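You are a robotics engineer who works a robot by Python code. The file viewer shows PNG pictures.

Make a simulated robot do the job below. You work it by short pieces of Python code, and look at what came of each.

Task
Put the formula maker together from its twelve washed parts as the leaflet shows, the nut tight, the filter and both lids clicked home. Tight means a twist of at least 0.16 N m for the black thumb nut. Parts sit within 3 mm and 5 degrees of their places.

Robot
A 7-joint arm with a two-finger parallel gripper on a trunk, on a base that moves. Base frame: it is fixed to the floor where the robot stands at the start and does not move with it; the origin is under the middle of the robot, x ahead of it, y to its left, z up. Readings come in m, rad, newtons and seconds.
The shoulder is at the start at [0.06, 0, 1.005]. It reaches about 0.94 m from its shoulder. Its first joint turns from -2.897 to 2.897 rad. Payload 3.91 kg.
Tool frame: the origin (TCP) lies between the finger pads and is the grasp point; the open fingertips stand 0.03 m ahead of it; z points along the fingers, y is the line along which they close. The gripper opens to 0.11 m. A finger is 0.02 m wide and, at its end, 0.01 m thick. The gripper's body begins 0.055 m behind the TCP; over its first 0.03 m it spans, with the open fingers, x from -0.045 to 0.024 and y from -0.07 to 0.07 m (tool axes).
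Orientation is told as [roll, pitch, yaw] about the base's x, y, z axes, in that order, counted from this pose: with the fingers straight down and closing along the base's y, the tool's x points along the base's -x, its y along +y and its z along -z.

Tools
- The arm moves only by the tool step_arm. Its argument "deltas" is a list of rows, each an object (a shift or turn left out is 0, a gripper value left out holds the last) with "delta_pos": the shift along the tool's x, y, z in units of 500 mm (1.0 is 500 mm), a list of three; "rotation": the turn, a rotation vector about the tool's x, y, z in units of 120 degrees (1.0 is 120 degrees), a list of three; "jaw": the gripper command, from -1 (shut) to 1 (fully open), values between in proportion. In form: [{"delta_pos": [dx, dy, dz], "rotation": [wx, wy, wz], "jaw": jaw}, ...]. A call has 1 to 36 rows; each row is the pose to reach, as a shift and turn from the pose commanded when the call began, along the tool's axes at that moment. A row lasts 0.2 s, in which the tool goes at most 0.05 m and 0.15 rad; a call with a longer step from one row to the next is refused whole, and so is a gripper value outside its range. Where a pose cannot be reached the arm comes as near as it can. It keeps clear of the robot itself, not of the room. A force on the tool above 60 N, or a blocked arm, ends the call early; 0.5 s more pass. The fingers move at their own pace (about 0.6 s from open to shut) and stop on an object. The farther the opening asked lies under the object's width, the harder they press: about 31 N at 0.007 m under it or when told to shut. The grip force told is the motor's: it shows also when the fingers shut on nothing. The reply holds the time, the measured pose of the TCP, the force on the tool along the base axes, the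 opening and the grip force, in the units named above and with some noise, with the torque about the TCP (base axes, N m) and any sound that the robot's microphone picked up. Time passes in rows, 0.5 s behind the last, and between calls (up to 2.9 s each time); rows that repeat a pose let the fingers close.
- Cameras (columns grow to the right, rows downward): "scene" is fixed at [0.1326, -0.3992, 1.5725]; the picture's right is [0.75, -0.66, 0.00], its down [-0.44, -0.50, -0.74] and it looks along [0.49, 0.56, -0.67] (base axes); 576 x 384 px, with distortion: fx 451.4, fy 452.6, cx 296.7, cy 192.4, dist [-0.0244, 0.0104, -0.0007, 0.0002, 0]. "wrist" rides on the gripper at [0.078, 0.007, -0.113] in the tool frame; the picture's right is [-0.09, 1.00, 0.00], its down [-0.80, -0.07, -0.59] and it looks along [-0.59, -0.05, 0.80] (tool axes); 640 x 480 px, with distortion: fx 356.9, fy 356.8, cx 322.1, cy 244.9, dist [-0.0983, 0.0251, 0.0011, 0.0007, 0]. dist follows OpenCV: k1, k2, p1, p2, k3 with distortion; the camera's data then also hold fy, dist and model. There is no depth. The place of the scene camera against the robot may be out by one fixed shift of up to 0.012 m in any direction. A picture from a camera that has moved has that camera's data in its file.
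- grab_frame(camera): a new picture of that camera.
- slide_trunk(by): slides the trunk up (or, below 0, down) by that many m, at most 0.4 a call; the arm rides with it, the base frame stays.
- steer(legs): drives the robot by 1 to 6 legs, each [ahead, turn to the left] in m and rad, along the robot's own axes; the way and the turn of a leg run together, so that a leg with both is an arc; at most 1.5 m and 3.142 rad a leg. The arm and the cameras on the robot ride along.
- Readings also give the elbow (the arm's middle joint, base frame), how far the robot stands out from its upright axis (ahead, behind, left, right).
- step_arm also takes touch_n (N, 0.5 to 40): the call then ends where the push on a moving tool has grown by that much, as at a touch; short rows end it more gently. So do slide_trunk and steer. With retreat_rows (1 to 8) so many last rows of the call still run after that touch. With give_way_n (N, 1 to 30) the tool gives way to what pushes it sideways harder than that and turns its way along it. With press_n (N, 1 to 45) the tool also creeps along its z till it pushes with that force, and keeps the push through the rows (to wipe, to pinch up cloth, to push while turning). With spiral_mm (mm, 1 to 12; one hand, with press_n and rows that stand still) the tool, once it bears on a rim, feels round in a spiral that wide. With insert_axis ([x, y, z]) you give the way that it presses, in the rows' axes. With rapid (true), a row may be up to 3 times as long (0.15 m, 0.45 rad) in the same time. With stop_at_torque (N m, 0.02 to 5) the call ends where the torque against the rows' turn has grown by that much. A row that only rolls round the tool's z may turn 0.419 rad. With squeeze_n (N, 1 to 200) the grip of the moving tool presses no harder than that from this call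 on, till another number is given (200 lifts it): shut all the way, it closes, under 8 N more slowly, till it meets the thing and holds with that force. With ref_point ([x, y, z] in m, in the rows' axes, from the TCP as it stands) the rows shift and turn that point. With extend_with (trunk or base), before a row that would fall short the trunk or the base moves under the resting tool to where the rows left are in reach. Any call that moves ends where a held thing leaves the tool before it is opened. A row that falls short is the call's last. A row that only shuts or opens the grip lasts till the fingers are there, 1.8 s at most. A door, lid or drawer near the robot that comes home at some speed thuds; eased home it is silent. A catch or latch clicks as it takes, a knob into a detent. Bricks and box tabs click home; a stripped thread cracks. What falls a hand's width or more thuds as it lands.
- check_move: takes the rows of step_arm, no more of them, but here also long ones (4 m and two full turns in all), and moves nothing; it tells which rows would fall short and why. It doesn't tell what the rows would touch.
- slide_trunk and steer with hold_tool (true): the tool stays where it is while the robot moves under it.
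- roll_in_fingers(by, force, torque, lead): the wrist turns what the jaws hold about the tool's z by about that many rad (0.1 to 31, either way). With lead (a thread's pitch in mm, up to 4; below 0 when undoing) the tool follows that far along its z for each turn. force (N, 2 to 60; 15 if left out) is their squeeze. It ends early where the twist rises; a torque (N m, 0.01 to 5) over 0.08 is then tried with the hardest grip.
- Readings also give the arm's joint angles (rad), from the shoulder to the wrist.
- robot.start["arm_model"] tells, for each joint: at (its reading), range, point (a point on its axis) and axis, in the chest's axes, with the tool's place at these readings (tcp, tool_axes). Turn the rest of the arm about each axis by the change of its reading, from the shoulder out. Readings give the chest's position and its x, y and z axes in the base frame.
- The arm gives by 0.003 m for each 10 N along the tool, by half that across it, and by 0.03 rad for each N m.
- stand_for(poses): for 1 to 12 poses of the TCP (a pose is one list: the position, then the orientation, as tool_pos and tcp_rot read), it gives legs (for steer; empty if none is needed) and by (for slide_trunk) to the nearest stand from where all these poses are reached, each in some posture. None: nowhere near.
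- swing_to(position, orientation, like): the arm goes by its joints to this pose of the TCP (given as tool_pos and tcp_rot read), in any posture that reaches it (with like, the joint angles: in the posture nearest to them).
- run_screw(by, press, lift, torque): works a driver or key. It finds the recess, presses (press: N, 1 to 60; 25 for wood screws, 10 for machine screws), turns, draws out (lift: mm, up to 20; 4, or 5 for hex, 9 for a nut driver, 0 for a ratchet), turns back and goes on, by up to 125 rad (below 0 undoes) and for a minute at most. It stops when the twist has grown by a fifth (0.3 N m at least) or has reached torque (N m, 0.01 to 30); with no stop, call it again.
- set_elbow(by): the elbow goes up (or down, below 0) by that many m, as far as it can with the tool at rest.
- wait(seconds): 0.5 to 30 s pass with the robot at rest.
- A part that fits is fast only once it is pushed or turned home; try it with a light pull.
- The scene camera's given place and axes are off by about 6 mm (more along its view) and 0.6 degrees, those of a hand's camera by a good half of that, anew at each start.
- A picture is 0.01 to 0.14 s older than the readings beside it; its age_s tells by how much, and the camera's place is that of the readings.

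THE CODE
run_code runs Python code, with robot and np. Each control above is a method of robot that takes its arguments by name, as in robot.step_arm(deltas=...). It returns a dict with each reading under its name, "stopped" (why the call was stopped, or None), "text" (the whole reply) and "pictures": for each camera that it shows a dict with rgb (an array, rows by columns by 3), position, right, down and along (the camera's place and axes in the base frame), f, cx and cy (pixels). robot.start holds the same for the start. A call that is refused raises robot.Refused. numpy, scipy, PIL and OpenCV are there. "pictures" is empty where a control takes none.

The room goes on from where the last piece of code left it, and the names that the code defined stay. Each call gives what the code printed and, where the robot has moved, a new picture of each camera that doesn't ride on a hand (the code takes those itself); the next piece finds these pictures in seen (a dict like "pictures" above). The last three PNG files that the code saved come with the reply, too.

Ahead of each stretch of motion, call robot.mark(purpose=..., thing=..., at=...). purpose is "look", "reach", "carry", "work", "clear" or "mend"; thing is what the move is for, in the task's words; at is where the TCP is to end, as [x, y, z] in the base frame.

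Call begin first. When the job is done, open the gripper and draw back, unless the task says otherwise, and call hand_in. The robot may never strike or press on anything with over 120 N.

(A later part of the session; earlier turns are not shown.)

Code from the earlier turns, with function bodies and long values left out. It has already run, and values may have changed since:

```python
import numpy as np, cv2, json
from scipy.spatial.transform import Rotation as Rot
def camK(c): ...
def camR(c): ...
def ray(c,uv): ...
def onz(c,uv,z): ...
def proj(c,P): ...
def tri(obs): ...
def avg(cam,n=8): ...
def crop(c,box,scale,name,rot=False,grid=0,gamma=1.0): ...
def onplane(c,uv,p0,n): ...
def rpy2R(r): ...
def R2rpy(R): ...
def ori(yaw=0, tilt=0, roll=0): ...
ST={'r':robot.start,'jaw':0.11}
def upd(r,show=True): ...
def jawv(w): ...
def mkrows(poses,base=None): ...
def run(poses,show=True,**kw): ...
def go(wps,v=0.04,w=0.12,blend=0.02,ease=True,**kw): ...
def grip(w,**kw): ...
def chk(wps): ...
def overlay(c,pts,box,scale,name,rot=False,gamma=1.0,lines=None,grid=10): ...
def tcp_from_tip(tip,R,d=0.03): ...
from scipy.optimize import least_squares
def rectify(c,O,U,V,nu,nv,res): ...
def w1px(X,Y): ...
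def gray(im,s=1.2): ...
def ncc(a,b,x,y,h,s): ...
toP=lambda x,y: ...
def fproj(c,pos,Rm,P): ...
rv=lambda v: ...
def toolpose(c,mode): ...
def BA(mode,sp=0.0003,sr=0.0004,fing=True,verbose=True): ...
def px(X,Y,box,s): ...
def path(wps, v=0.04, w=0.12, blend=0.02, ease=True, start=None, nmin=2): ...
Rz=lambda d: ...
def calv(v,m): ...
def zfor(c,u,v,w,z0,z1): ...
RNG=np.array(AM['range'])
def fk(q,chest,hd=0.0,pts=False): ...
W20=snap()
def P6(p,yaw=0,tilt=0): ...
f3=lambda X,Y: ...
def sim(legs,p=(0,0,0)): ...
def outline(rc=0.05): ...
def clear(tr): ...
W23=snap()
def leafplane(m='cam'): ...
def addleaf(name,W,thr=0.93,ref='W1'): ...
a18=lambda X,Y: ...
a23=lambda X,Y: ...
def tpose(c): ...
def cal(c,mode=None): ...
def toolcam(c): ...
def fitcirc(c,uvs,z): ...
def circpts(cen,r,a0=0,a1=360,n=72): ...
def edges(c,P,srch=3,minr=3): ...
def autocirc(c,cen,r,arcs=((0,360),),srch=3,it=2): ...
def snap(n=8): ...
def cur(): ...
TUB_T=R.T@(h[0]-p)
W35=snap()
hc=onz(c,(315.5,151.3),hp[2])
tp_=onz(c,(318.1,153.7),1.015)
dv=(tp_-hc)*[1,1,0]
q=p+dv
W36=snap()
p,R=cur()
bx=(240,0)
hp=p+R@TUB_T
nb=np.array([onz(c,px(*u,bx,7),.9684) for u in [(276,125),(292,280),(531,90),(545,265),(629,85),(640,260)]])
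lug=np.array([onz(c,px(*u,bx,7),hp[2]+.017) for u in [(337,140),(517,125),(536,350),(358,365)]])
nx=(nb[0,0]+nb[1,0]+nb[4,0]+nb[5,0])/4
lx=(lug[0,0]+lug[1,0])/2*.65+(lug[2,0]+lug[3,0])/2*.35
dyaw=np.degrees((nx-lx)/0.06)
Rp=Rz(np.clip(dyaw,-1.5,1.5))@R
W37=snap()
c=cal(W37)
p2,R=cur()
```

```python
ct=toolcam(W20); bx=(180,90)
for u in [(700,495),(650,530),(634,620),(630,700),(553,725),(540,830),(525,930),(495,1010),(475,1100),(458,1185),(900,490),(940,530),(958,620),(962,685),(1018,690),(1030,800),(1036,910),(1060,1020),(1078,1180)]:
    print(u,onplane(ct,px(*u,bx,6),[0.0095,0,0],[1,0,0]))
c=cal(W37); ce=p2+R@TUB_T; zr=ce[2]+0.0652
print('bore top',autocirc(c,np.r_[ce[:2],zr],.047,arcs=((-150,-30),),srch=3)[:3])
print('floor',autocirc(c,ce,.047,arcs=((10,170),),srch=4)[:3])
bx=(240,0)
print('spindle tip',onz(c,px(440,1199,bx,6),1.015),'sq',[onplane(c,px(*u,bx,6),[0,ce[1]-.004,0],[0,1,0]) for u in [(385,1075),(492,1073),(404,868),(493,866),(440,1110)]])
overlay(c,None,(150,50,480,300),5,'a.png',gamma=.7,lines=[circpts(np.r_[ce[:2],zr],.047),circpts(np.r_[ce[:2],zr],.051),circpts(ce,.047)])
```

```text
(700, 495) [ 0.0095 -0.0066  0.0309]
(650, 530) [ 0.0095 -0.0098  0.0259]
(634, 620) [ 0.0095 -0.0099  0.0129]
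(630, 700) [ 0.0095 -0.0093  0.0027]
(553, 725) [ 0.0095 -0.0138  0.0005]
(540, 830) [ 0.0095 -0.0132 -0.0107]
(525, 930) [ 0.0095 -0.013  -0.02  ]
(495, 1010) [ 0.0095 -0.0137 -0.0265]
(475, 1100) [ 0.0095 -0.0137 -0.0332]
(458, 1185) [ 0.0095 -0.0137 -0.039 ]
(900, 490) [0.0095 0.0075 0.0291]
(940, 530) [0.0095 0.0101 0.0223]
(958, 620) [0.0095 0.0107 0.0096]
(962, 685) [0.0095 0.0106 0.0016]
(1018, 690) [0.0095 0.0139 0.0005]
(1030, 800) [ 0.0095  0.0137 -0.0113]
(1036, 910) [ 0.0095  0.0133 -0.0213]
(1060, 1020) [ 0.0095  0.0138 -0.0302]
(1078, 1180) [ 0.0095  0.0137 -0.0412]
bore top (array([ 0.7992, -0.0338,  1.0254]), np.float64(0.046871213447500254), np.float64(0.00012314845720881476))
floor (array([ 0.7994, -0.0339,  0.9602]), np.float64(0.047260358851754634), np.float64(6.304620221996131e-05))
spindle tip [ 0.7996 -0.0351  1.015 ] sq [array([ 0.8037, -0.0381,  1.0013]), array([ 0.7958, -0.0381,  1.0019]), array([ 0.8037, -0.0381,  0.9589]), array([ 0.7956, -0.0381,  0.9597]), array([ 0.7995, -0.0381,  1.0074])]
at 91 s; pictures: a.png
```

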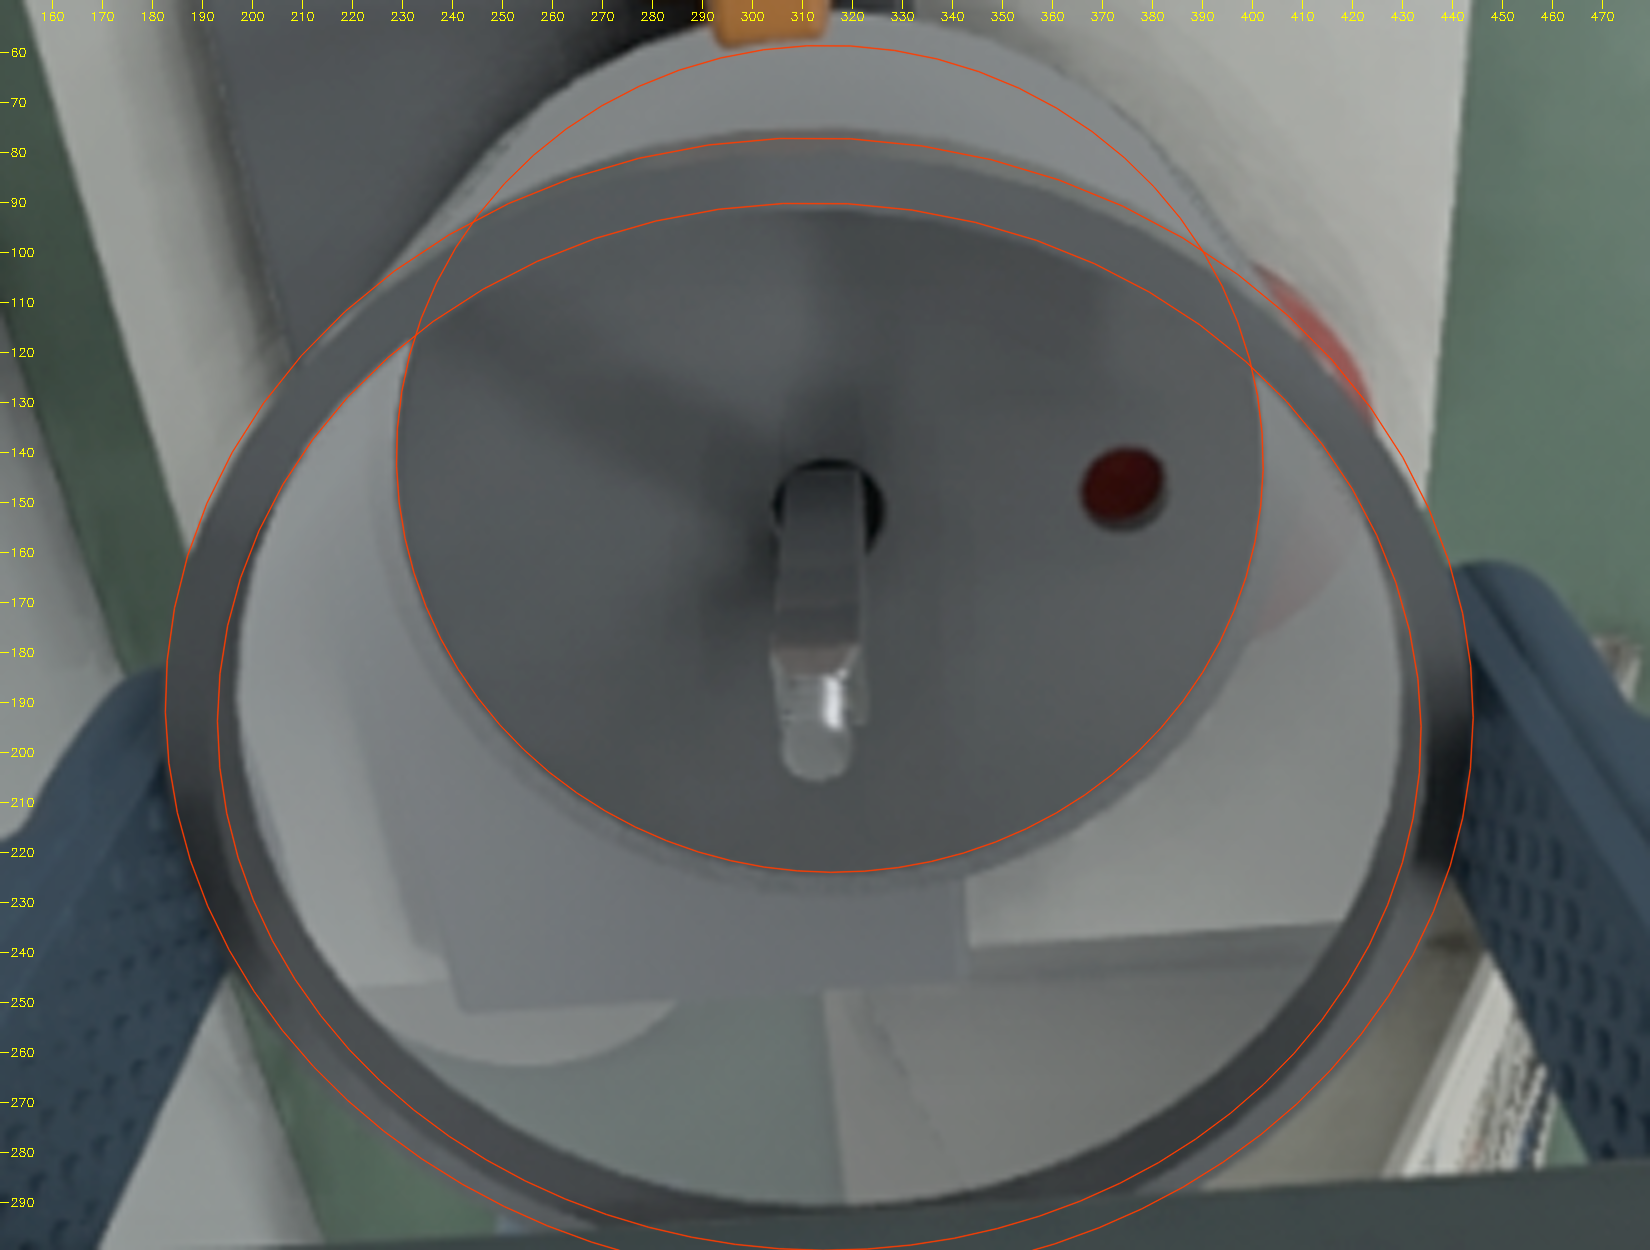

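```python
p,R=cur(); SP=np.array([0.7997,-0.0343,1.015])
robot.mark(purpose='clear',thing='tub (powder container)',at=list(p+[0,0,0.035]))
r=run([(p,R,0.11)]*2,show=False)
Rg=ori(89.1,0); wh=np.array([0.561,-0.157,0.7923])
robot.mark(purpose='reach',thing='purple wheel',at=list(wh+[0,0,0.02]))
wp=[(p+[0,0,0.04],R,None,0.02),((0.70,-0.07,1.075),Rg),((0.58,-0.145,0.95),Rg,0.074),(wh+[0,0,0.029+0.03],Rg,None,0.03)]
r=go(wp,v=0.042,blend=0.018)
W38=snap()
crop(W38,(220,70,420,230),8,'a.png',gamma=.8,grid=10)
```

```text
t 94.9 pos [0.5611, -0.1555, 0.853] rpy [-0.2 -0.2 88.8] F [0.3, -0.2, 0.9] T [0.0, 0.02, 0.0] open 0.0738 grip 0.0 stop: None
    joint angles: [0.99, 0.913, 0.154, 1.864, -0.311, 0.389, -2.166]
    joints allow a turn about the tool's z of: [6.283, -1.571]
cam-read offset mm [-0.1039 -0.8266 -0.4665]
at 95 s; pictures: scene, a.png
```

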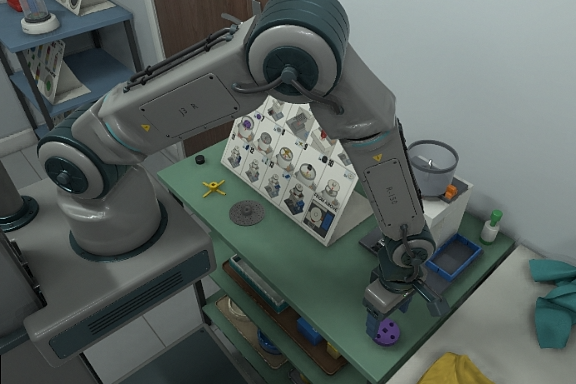

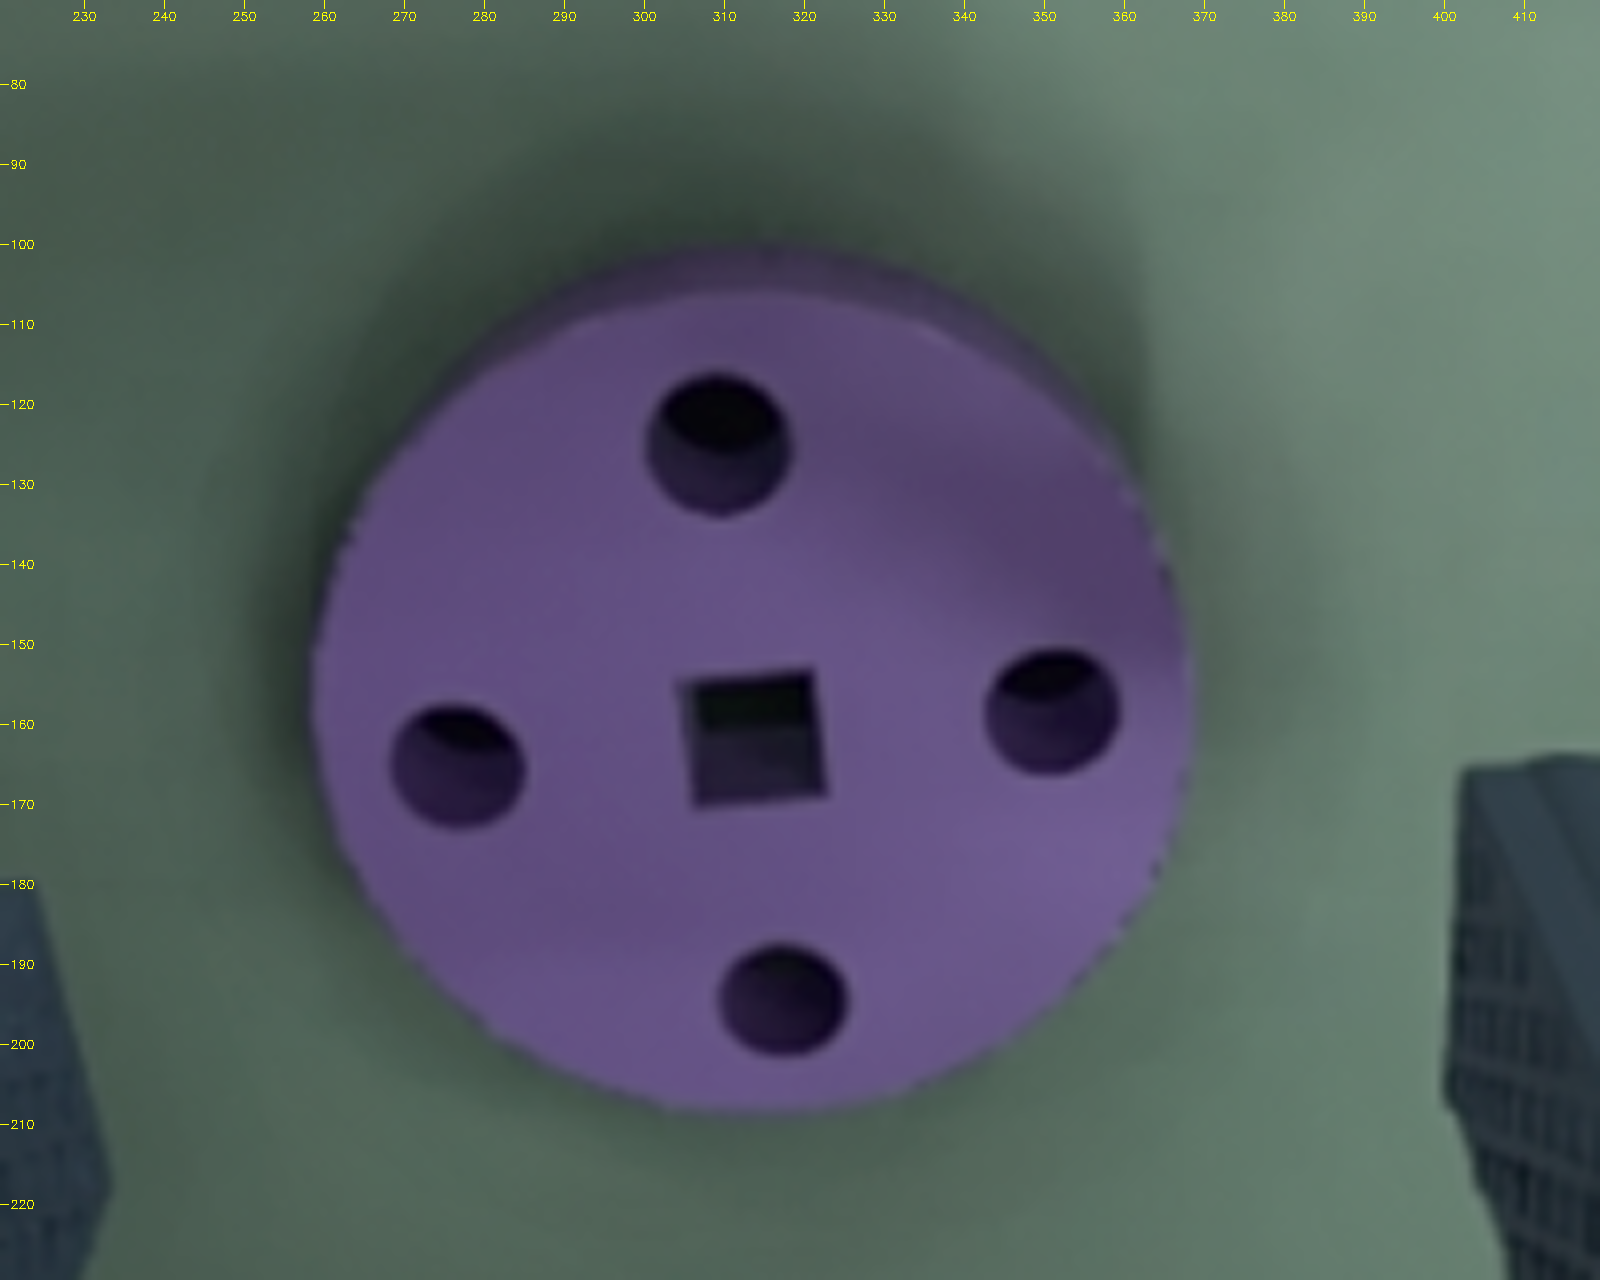

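```python
c=cal(W38); p,R=cur(); bx=(220,70); zw=0.7925
def wheelfit(c,guess,r=0.0043,srch=3):
    H=np.array([autocirc(c,g,r,srch=srch)[0] for g in guess]); ce=H.mean(0)
    a=np.array([np.arctan2(*(h-ce)[1::-1]) for h in H]); ang=np.degrees(np.angle(np.exp(4j*a).sum())/4)
    return ce,ang,np.linalg.norm(H-ce,axis=1).mean(),H
ce,ang,rr,H=wheelfit(c,[onz(c,px(*u,bx,8),zw) for u in [(719,445),(1053,712),(784,1000),(458,766)]]); print(ce,ang,rr)
o=autocirc(c,ce,.028,arcs=((-10,190),)); print(o[:3])
sq=np.array([onz(c,px(*u,bx,8),zw) for u in [(676,682),(815,667),(830,796),(692,809)]]); print(sq.mean(0),np.linalg.norm(sq-np.roll(sq,1,0),axis=1),[np.degrees(np.arctan2(*v[1::-1]))%90 for v in sq-np.roll(sq,1,0)])
print('thick',onplane(c,px(755,240,bx,8),ce-[0,o[1],0],[0,1,0]),onplane(c,px(755,289,bx,8),ce-[0,o[1],0],[0,1,0]))
print(p,np.degrees(R2rpy(R)))
```

```text
[ 0.5617 -0.1564  0.7925] -0.45701356813813704 0.018937944647996603
(array([ 0.5617, -0.1567,  0.7925]), np.float64(0.027699683708268325), np.float64(0.0001576914235698933))
[ 0.5617 -0.1564  0.7925] [0.0087 0.0087 0.0088 0.0089] [np.float64(89.21073210528341), np.float64(0.45252700871748175), np.float64(0.25900737422273323), np.float64(89.79960641126549)]
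thick [ 0.5586 -0.1841  0.7804] [ 0.5584 -0.1841  0.7914]
[ 0.561  -0.1559  0.8528] [-0.1991 -0.1996 88.7997]
at 95 s; pictures: none, as the robot has not moved
```

```python
Rg=ori(89.5,0); pg=np.array([0.5617,-0.1565,0.8132])
r=go([(pg,Rg)],v=0.013)
W39=snap(); c=cal(W39); p,R=cur(); ce,ang,rr,H=wheelfit(c,H,srch=5); print(ce,ang,rr,p,np.degrees(R2rpy(R)))
if np.linalg.norm((ce-p)[:2])<0.003 and abs(rr-.019)<.001:
    r=grip(0.0,squeeze_n=20)
    W40=snap(); c=cal(W40); p,R=cur(); ce,ang,rr,H=wheelfit(c,H,srch=4); print(ce,ang,rr,p,np.degrees(R2rpy(R)))
    WH_T=R.T@(ce-p); WH_H=(H-p)@R; print(WH_T)
    crop(W40,(220,90,420,270),5,'a.png',gamma=.8,grid=10)
else: crop(W39,(120,40,520,300),4,'a.png',gamma=.8,grid=10)
```

```text
t 96.6 pos [0.5611, -0.1557, 0.8144] rpy [ 0.2  0.2 89.4] F [0.0, -0.3, 0.4] T [0.04, -0.02, 0.0] open 0.0738 grip 0.0 stop: None
    joint angles: [0.96, 1.004, 0.122, 1.826, -0.333, 0.33, -2.147]
    joints allow a turn about the tool's z of: [6.283, -1.571]
cam-read offset mm [-0.5539 -0.1146 -0.8707]
[ 0.5607 -0.1563  0.7925] -0.4675932222465669 0.019022192300409607 [ 0.5608 -0.1558  0.814 ] [ 0.1267  0.2468 89.3209]
t 97.5 pos [0.5609, -0.1556, 0.8139] rpy [ 0.2  0.2 89.4] F [-0.4, -0.2, 0.0] T [0.01, 0.0, -0.02] open 0.0543 grip 14.0 stop: None
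    mean force: [-0.26, -0.07, 0.33]
    joint angles: [0.96, 1.005, 0.122, 1.826, -0.333, 0.33, -2.147]
    joints allow a turn about the tool's z of: [6.283, -1.571]
cam-read offset mm [-0.6041 -0.0336 -0.8183]
[ 0.5605 -0.1564  0.7925] -0.5872830648662289 0.019038602704332226 [ 0.5606 -0.1556  0.8135] [ 0.1342  0.1982 89.3288]
[0.0007 0.     0.021 ]
at 98 s; pictures: scene, a.png
```

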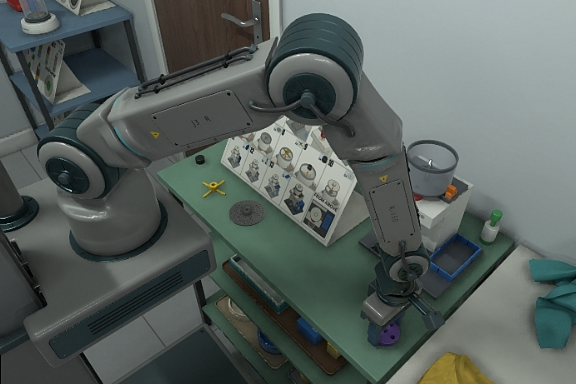

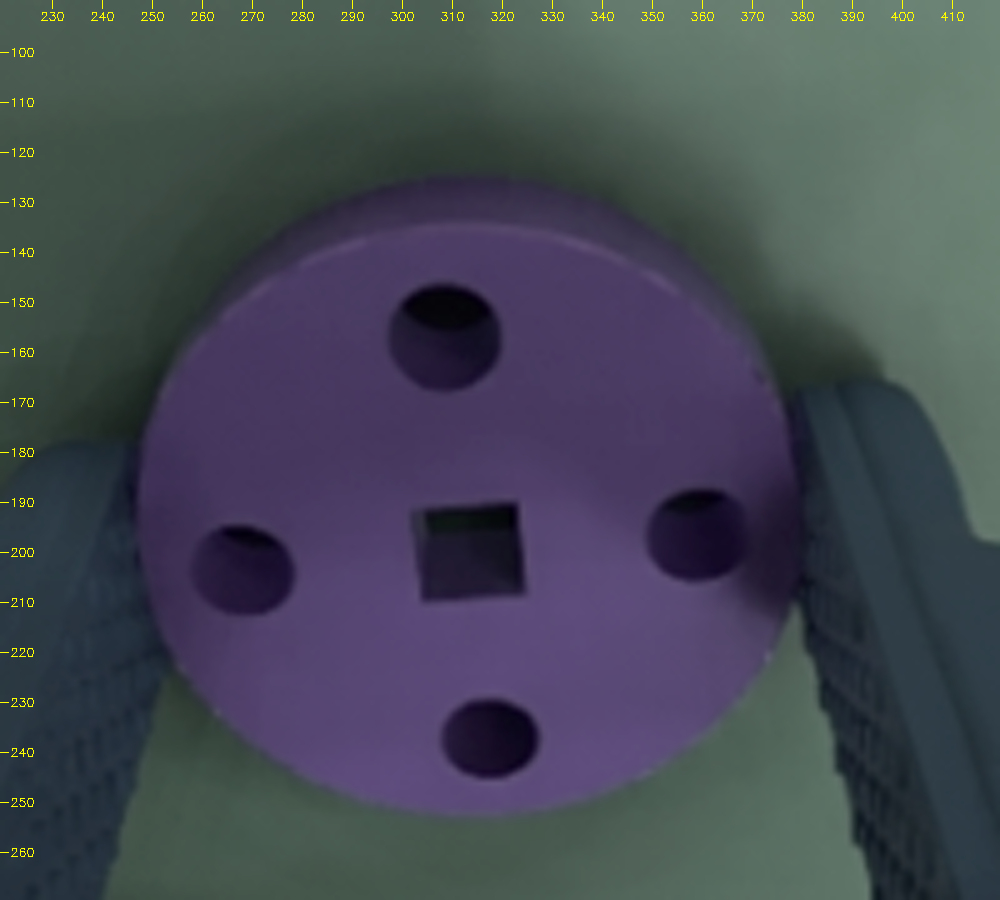

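```python
Rp=Rz(1.05+0.55)@R; pp=SP+[0,0,0.012+0.005]-Rp@WH_T
robot.mark(purpose='carry',thing='purple wheel',at=list(pp-[0,0,0.06]))
wp=[(p+[0,0,0.05],R,None,0.03),((0.62,-0.125,1.0),Rp),((0.70,-0.075,1.088),Rp),(pp+[-0.004,-0.002,0.032],Rp),(pp,Rp,None,0.012)]
r=go(wp,v=0.042,blend=0.016)
W41=snap(); c=cal(W41); p,R=cur()
ce,ang,rr,H=wheelfit(c,p+WH_H@R.T,srch=4); print('wheel',ce,ang,rr,p+R@WH_T)
o=autocirc(c,np.array([0.7993,-0.0339,1.0254]),.047,arcs=((-150,-30),(30,75),(105,150)),srch=3); print('bore',o[:3])
o2=autocirc(c,np.array([0.7993,-0.0339,1.0254]),.051,arcs=((30,150),),srch=3); print('outer',o2[:3])
overlay(c,None,(150,20,480,300),5,'a.png',gamma=.7,lines=[circpts(o[0],o[1]),circpts(o2[0],o2[1])])
```

```text
t 101.2 pos [0.7993, -0.034, 1.0522] rpy [ 0.2  0.2 90.9] F [-1.0, 0.3, 0.1] T [0.0, 0.02, 0.0] open 0.0545 grip 18.4 stop: None
    joint angles: [0.583, 0.777, 0.276, 1.381, -0.232, 1.019, -1.857]
    joints allow a turn about the tool's z of: [5.585, -1.571]
cam-read offset mm [ 0.2265 -0.1997  1.3453]
wheel [ 0.7994 -0.0349  1.0319] 0.9858251931415482 0.019025614045770852 [ 0.7994 -0.0349  1.0319]
bore (array([ 0.7992, -0.0344,  1.0254]), np.float64(0.047624160831229743), np.float64(0.00010712723323517676))
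outer (array([ 0.7993, -0.0335,  1.0254]), np.float64(0.05034959983820902), np.float64(0.00016668871508612482))
at 101 s; pictures: scene, a.png
```

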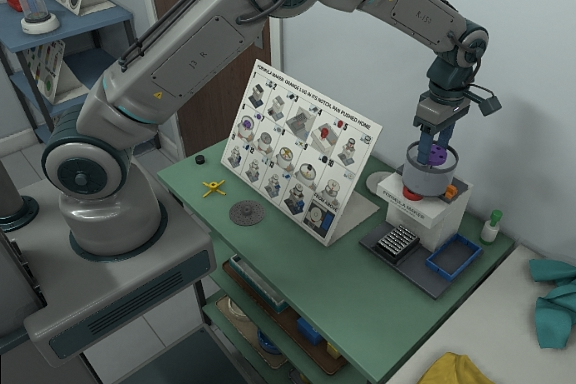

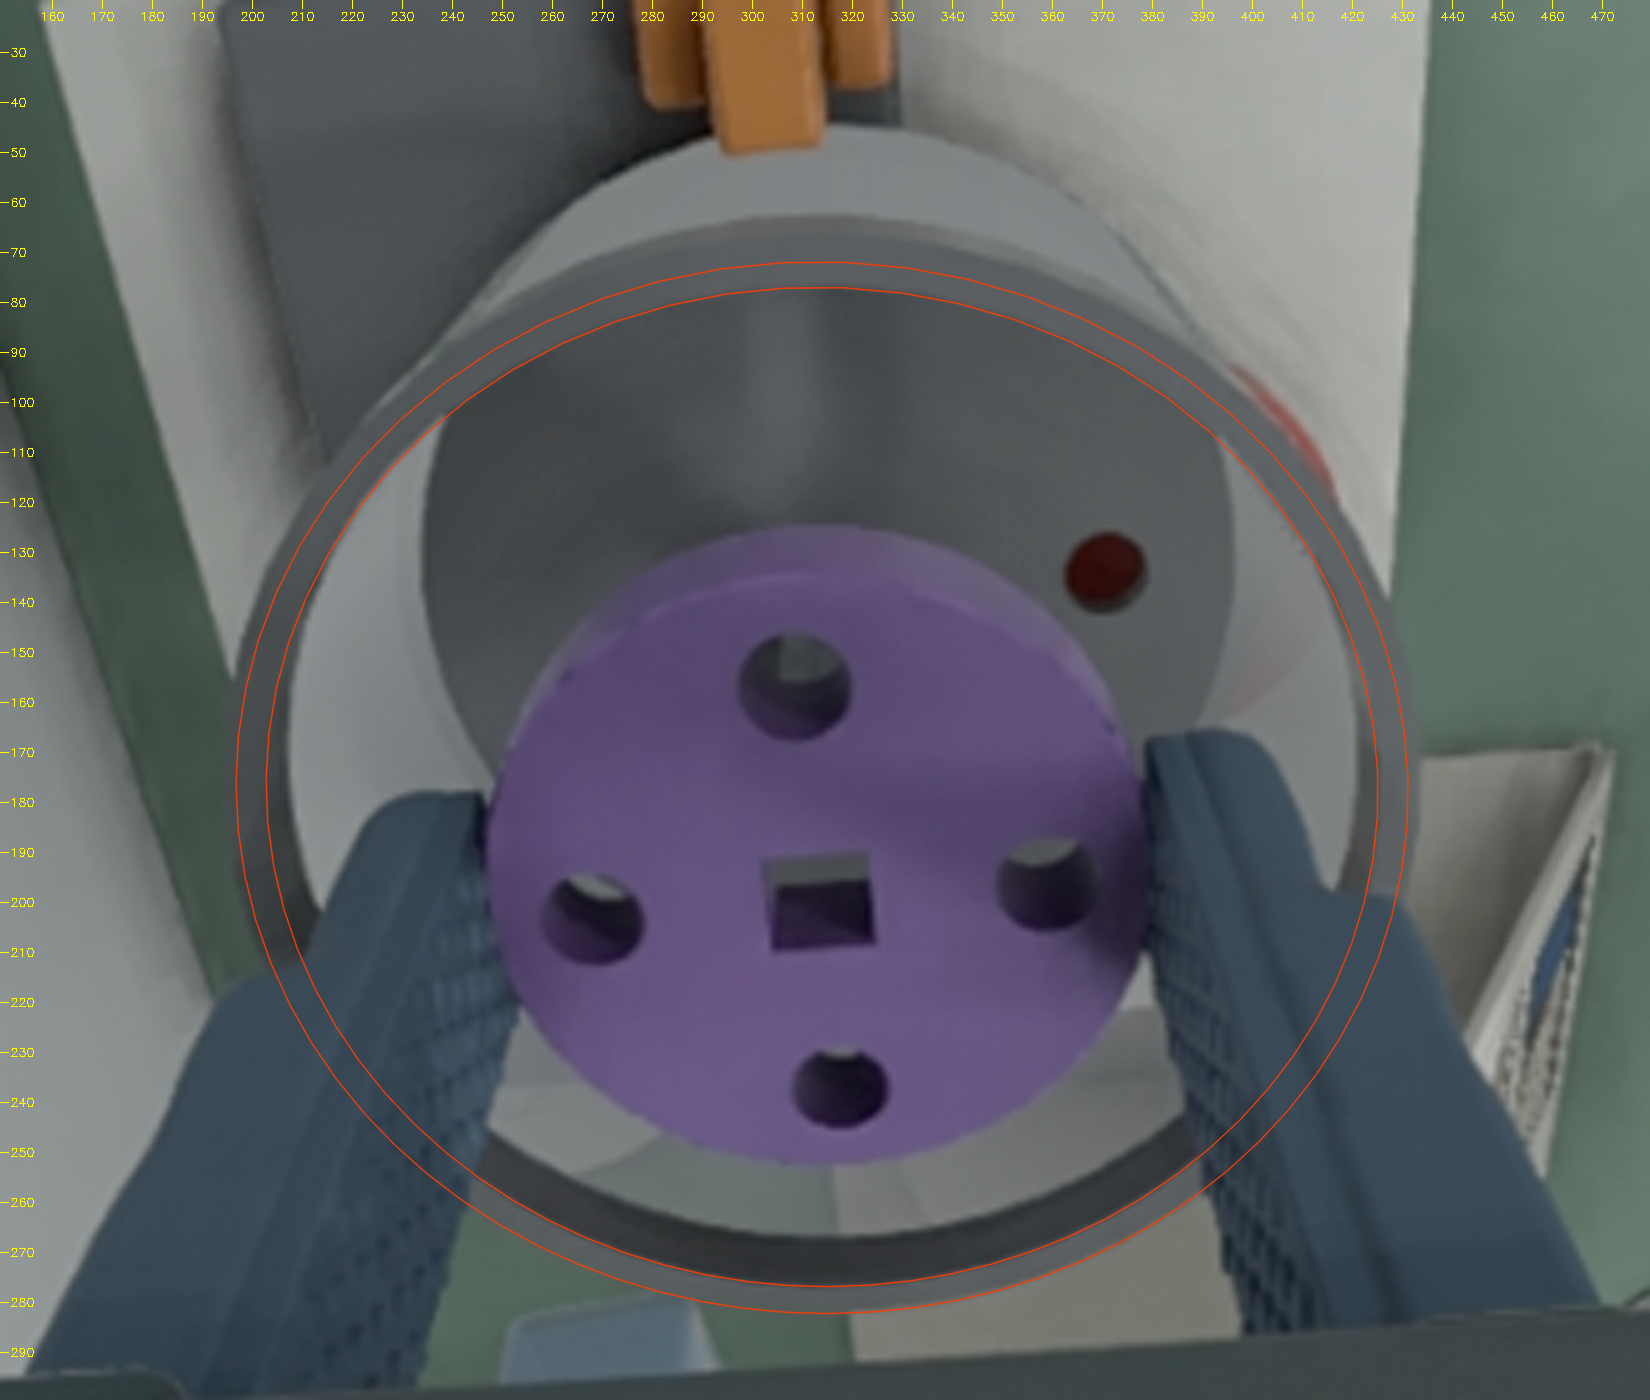

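```python
q=p+[0.0002,0,0]
r=go([(q+[0,0,-0.024],R,None,0.003),(q+[0,0,-0.052],R,None,0.005),(q+[0,0,-0.064],R,None,0.003)],v=0.004,blend=0.0005,ease=False,touch_n=4)
W42=snap(); c=cal(W42); p2,R=cur(); print(p2-p,p2+R@WH_T)
crop(W42,(200,90,440,290),6,'a.png',gamma=.7,grid=10)
```

```text
t 105.3 pos [0.8002, -0.0342, 0.9948] rpy [ 0.2  0.2 91. ] F [0.3, -0.2, 0.8] T [0.02, 0.0, 0.02] open 0.0545 grip 18.2 stop: stopped in row 18: the force on the tool changed by as much as was asked; the commanded pose now lies on the row's line, as far along as the tool got
    joint angles: [0.574, 0.859, 0.258, 1.407, -0.253, 0.911, -1.841]
    joints allow a turn about the tool's z of: [5.585, -1.571]
    stopped in row 18: the force on the tool changed by as much as was asked; the commanded pose now lies on the row's line, as far along as the tool got
cam-read offset mm [ 0.6929  0.7831 -0.2135]
[ 0.0011  0.0003 -0.0582] [ 0.8005 -0.0346  0.9737]
at 105 s; pictures: scene, a.png
```

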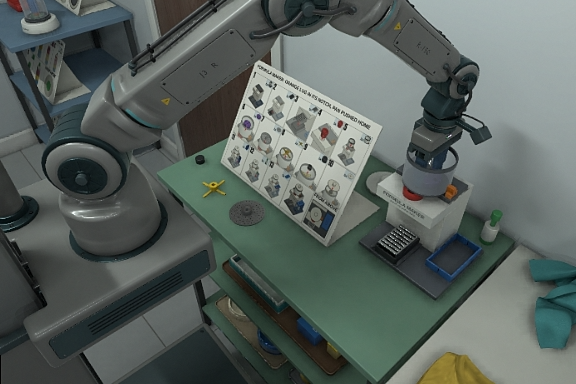

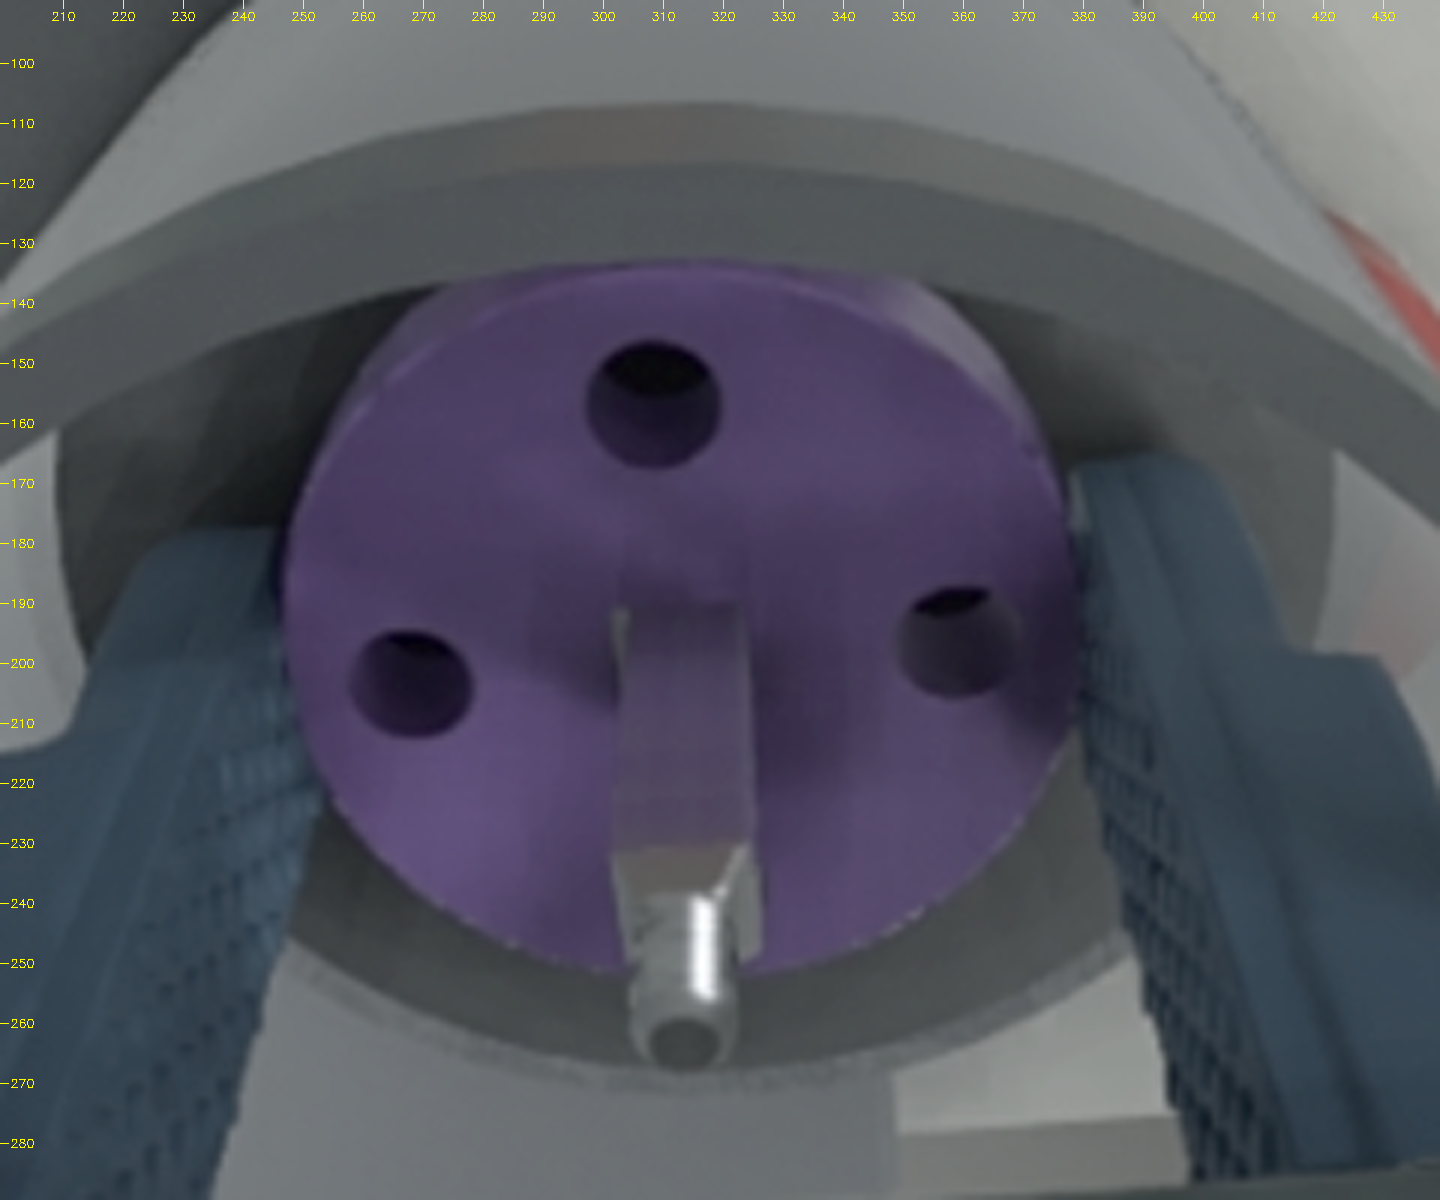

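```python
bx=(200,90); p,R=cur(); wt=p+R@WH_T
sqb=np.array([onz(c,px(*u,bx,6),wt[2]) for u in [(629,612),(746,604)]]); print('square base',sqb)
ax=sqb.mean(0)+[0,0.004,0]
print('sq top',[onplane(c,px(*u,bx,6),sqb.mean(0),[0,1,0]) for u in [(612,850),(752,845)]])
print('tip',onplane(c,px(686,1043,bx,6),ax,[0,1,0]),'thread start',onplane(c,px(683,897,bx,6),ax-[0,.003,0],[0,1,0]),'r',np.linalg.norm(onplane(c,px(630,1000,bx,6),ax,[0,1,0])-onplane(c,px(737,1000,bx,6),ax,[0,1,0]))/2)
def ik(p,R,chest,hd,q0,w3=0.02):
    def f(q):
        a,B=fk(q,chest,hd); return np.r_[(a-p)*10,Rot.from_matrix(B@R.T).as_rotvec()*2,w3*q[2],0.002*(q-q0)]
    s=least_squares(f,np.clip(q0,RNG[:,0]+1e-3,RNG[:,1]-1e-3),bounds=(RNG[:,0],RNG[:,1])); return s.x,np.linalg.norm(fk(s.x,chest,hd)[0]-p)
ch=np.array(ST['r']['chest position']); q0=np.array([0,.6,0,2,0,.5,0.])
for dz in (0,-.08,-.14):
    print(dz)
    for nm,pt,yw in [('disc',(.5575,.2875,.815),45),('star',(.545,.417,.815),45),('nut',(.58,.539,.815),45),('top',(.8,-.034,1.09),45)]:
        q,e=ik(np.array(pt),ori(yw,0),ch+[0,0,dz],-0.011,q0); print('  ',nm,q.round(2),round(e,4))
c23=cal(W23); print(autocirc(c23,np.array([.5575,.2875,.784]),.045)[:3],autocirc(c23,np.array([.5575,.2875,.7945]),.0058)[:3],autocirc(c23,np.array([.5575,.2875,.7945]),.011,srch=2)[:3])
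```

```text
square base [[ 0.8038 -0.0389  0.9737]
 [ 0.7958 -0.039   0.9737]]
sq top [array([ 0.8039, -0.039 ,  1.0025]), array([ 0.7958, -0.039 ,  1.0028])]
tip [ 0.7998 -0.035   1.0153] thread start [ 0.7998 -0.038   1.0061] r 0.0029546594165704315
0
   disc [-0.26  0.9  -0.02  2.37 -0.12 -0.12 -0.44] 0.0
   star [-0.61  0.9  -0.    2.25 -0.09 -0.01 -0.1 ] 0.0
   nut [-0.78  0.97  0.01  1.91 -0.02  0.26  0.01] 0.0
   top [ 0.42  0.72  0.    1.35 -0.    1.08 -1.21] 0.0
-0.08
   disc [-0.22  0.64  0.02  2.44 -0.19  0.06 -0.37] 0.0
   star [-0.6   0.67  0.01  2.32 -0.04  0.16 -0.15] 0.0
   nut [-0.78  0.78  0.01  1.97 -0.01  0.39 -0.  ] 0.0
   top [ 0.42  0.65  0.    1.23 -0.    1.26 -1.21] 0.0
-0.14
   disc [-0.23  0.45  0.01  2.46 -0.02  0.23 -0.54] 0.0
   star [-0.6   0.49  0.01  2.34 -0.01  0.31 -0.18] 0.0
   nut [-0.78  0.64  0.01  1.99 -0.01  0.51 -0.  ] 0.0
   top [ 0.42  0.62  0.    1.1  -0.    1.42 -1.21] 0.0
(array([0.5572, 0.2871, 0.784 ]), np.float64(0.04450755498326668), np.float64(0.0012211535353811357)) (array([0.558 , 0.2866, 0.7945]), np.float64(0.005829794750675556), np.float64(0.0001379244984217346)) (array([0.5579, 0.2865, 0.7945]), np.float64(0.010938164615625592), np.float64(0.00011479925680050634))
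at 105 s; pictures: none, as the robot has not moved
```

```python
SP=np.array([0.7997,-0.0346,1.0152])
robot.mark(purpose='clear',thing='purple wheel',at=list(p+[0,0,0.08]))
r=run([(p,R,0.0595)]*2,show=False)
dc=np.array([0.5578,0.2868,0.7945])
r=go([(p+[0,0,0.078],R)],v=0.022) if 0 else None
robot.mark(purpose='reach',thing='sieve disc',at=list(dc+[0,0,0.02]))
wp=[(p+[0,0,0.085],R,None,0.022),((0.67,0.03,1.085),ori(91,0),0.042),((0.575,0.22,1.02),None),(dc+[0,0,0.059+0.14],None)]
r=go(wp,v=0.042,blend=0.012)
r=upd(robot.slide_trunk(by=-0.14))
W43=snap(); c=cal(W43); p,R=cur()
hi=autocirc(c,dc,.0058,srch=5); ho=autocirc(c,hi[0],.011,arcs=((0,180),),srch=3); do=autocirc(c,hi[0]*[1,1,0]+[0,0,.784],.045,arcs=((-20,10),(60,120),(170,200)),srch=5); print(hi[:3],ho[:3],do[:3],p)
overlay(c,None,(200,40,440,260),6,'a.png',gamma=.8,lines=[circpts(*hi[:2]),circpts(*ho[:2]),circpts(*do[:2])])
```

```text
t 110.0 pos [0.5584, 0.2859, 0.9936] rpy [ 0.  -0.1 91.4] F [0.2, 0.4, 0.0] T [-0.01, -0.01, -0.03] open 0.0426 grip 0.0 stop: None
    joint angles: [0.075, 0.342, 0.335, 2.461, -0.305, 0.37, -1.077]
    joints allow a turn about the tool's z of: [5.585, -2.793]
t 112.2 pos [0.5573, 0.287, 0.8542] rpy [-0.1 -0.3 91.2] F [-0.2, -0.3, -0.4] T [0.0, -0.02, 0.06] open 0.0426 grip 0.1 stop: None
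    joint angles: [0.072, 0.339, 0.332, 2.461, -0.297, 0.372, -1.086]
cam-read offset mm [-0.3616 -1.3901  0.2958]
(array([0.5577, 0.2877, 0.7945]), np.float64(0.006167005061056857), np.float64(5.15432115023237e-05)) (array([0.5577, 0.2878, 0.7945]), np.float64(0.010946564442587889), np.float64(9.781494090686235e-05)) (array([0.5576, 0.2875, 0.784 ]), np.float64(0.04474647801424108), np.float64(8.187615113238743e-05)) [0.5571 0.2863 0.8543]
at 112 s; pictures: scene, a.png
```

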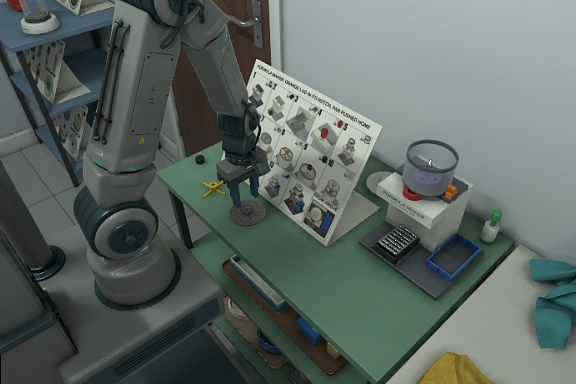

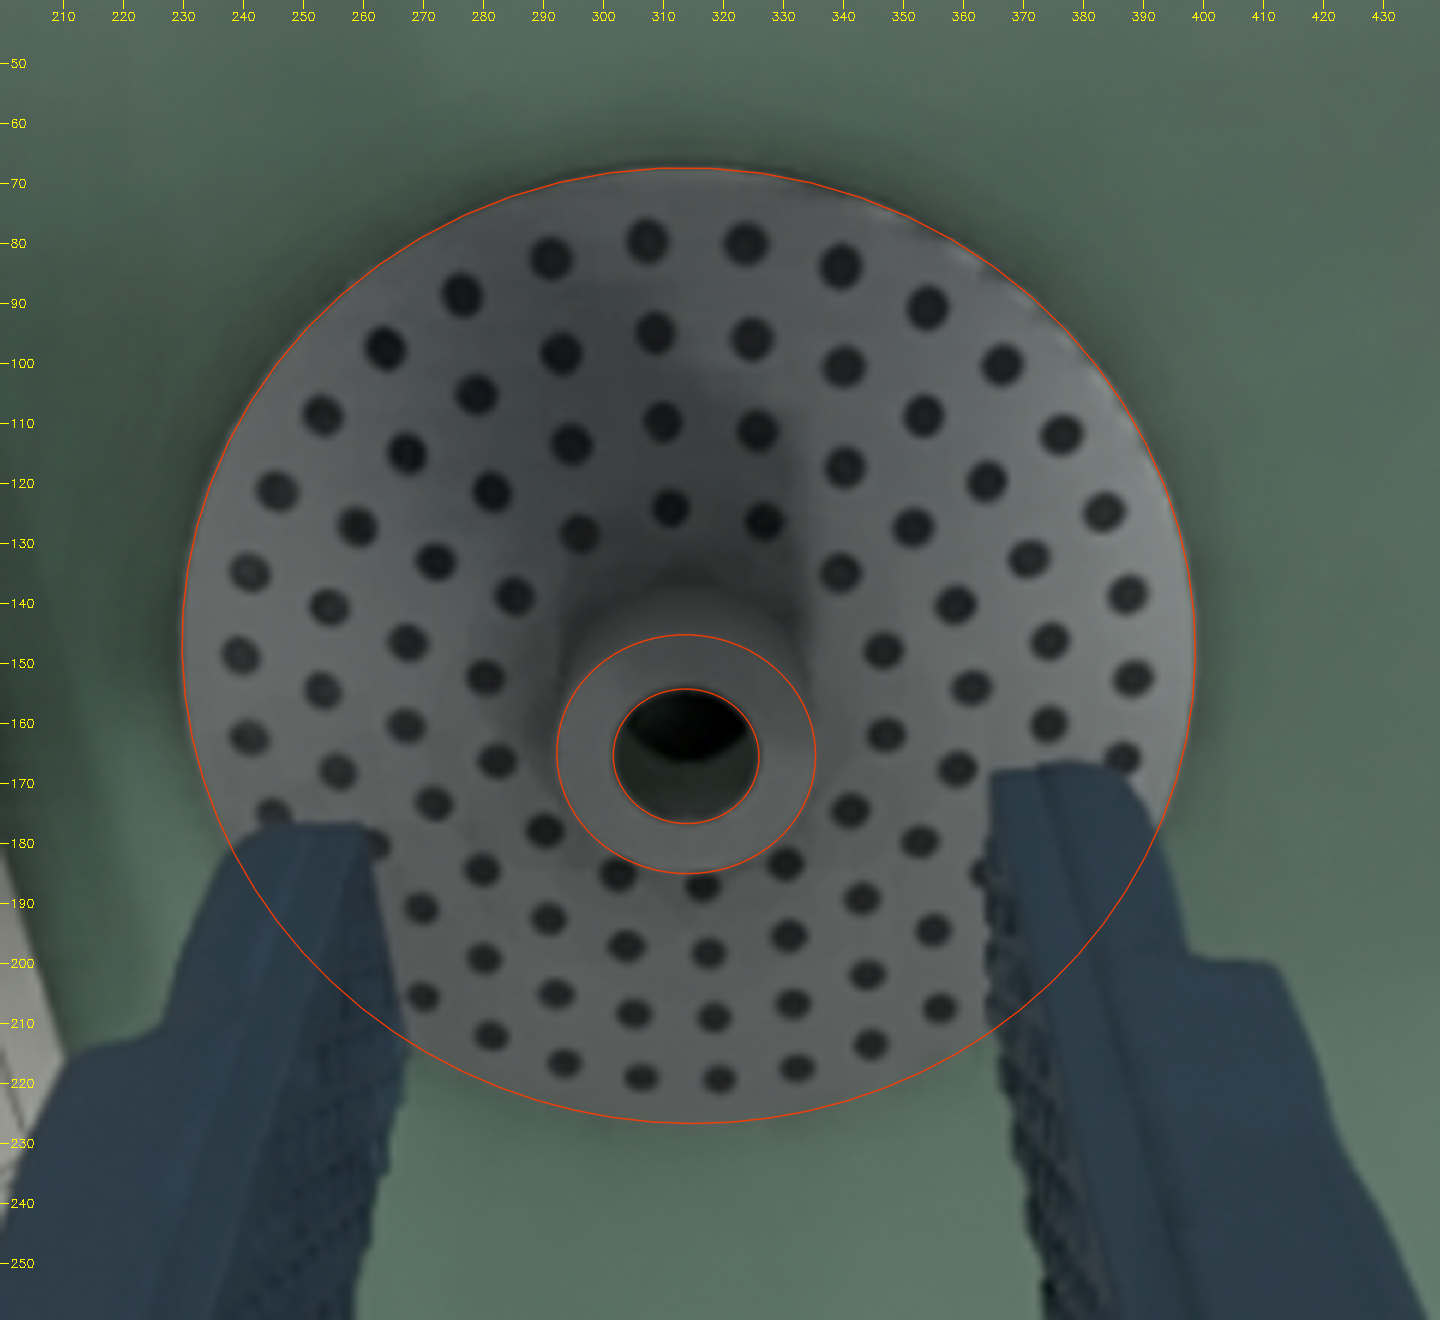

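```python
Rg=ori(91.2,0); pg=np.array([0.5577,0.2877,0.8158])
r=go([(pg,Rg)],v=0.013)
W44=snap(); c=cal(W44); p,R=cur(); hi=autocirc(c,hi[0],.0062,srch=5); print(hi[:3],p,np.degrees(R2rpy(R)))
if np.linalg.norm((hi[0]-p)[:2])<0.003 and abs(hi[1]-.0062)<.0005 and hi[2]<.0002:
    r=grip(0.0,squeeze_n=20)
    W45=snap(); c=cal(W45); p,R=cur(); hi=autocirc(c,hi[0],.0062,srch=4); print(hi[:3],p,np.degrees(R2rpy(R)))
    DI_T=R.T@(hi[0]-p); print(DI_T)
    overlay(c,None,(190,70,440,290),5,'a.png',gamma=.8,lines=[circpts(*hi[:2])])
else: crop(W44,(120,40,520,300),4,'a.png',gamma=.8,grid=10)
```

```text
t 113.6 pos [0.5583, 0.2869, 0.8171] rpy [ 0.1 -0.3 91.2] F [0.0, 0.3, 0.6] T [0.02, -0.02, -0.01] open 0.0426 grip 0.0 stop: None
    joint angles: [-0.031, 0.452, 0.222, 2.464, -0.389, 0.251, -0.997]
    joints allow a turn about the tool's z of: [5.585, -2.793]
cam-read offset mm [-0.8417  0.065   0.4652]
(array([0.5584, 0.2884, 0.7945]), np.float64(0.006255885717040855), np.float64(5.74606883858498e-05)) [0.5579 0.2869 0.8173] [ 0.0055 -0.2014 91.2373]
t 115.0 pos [0.5585, 0.2874, 0.8173] rpy [ 0.3  0.2 91.4] F [0.1, 0.0, -0.1] T [0.0, -0.01, 0.03] open 0.0202 grip 18.9 stop: None
    mean force: [-0.06, -0.01, -0.06]
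    joint angles: [-0.04, 0.454, 0.22, 2.459, -0.389, 0.264, -0.991]
    joints allow a turn about the tool's z of: [5.585, -2.793]
cam-read offset mm [-0.5374 -0.0402 -0.9727]
(array([0.5581, 0.2878, 0.7945]), np.float64(0.006195250817817146), np.float64(6.439689285273154e-05)) [0.5582 0.2874 0.8168] [ 0.3352  0.3107 91.4202]
[-0.0005  0.      0.0223]
at 115 s; pictures: scene, a.png
```

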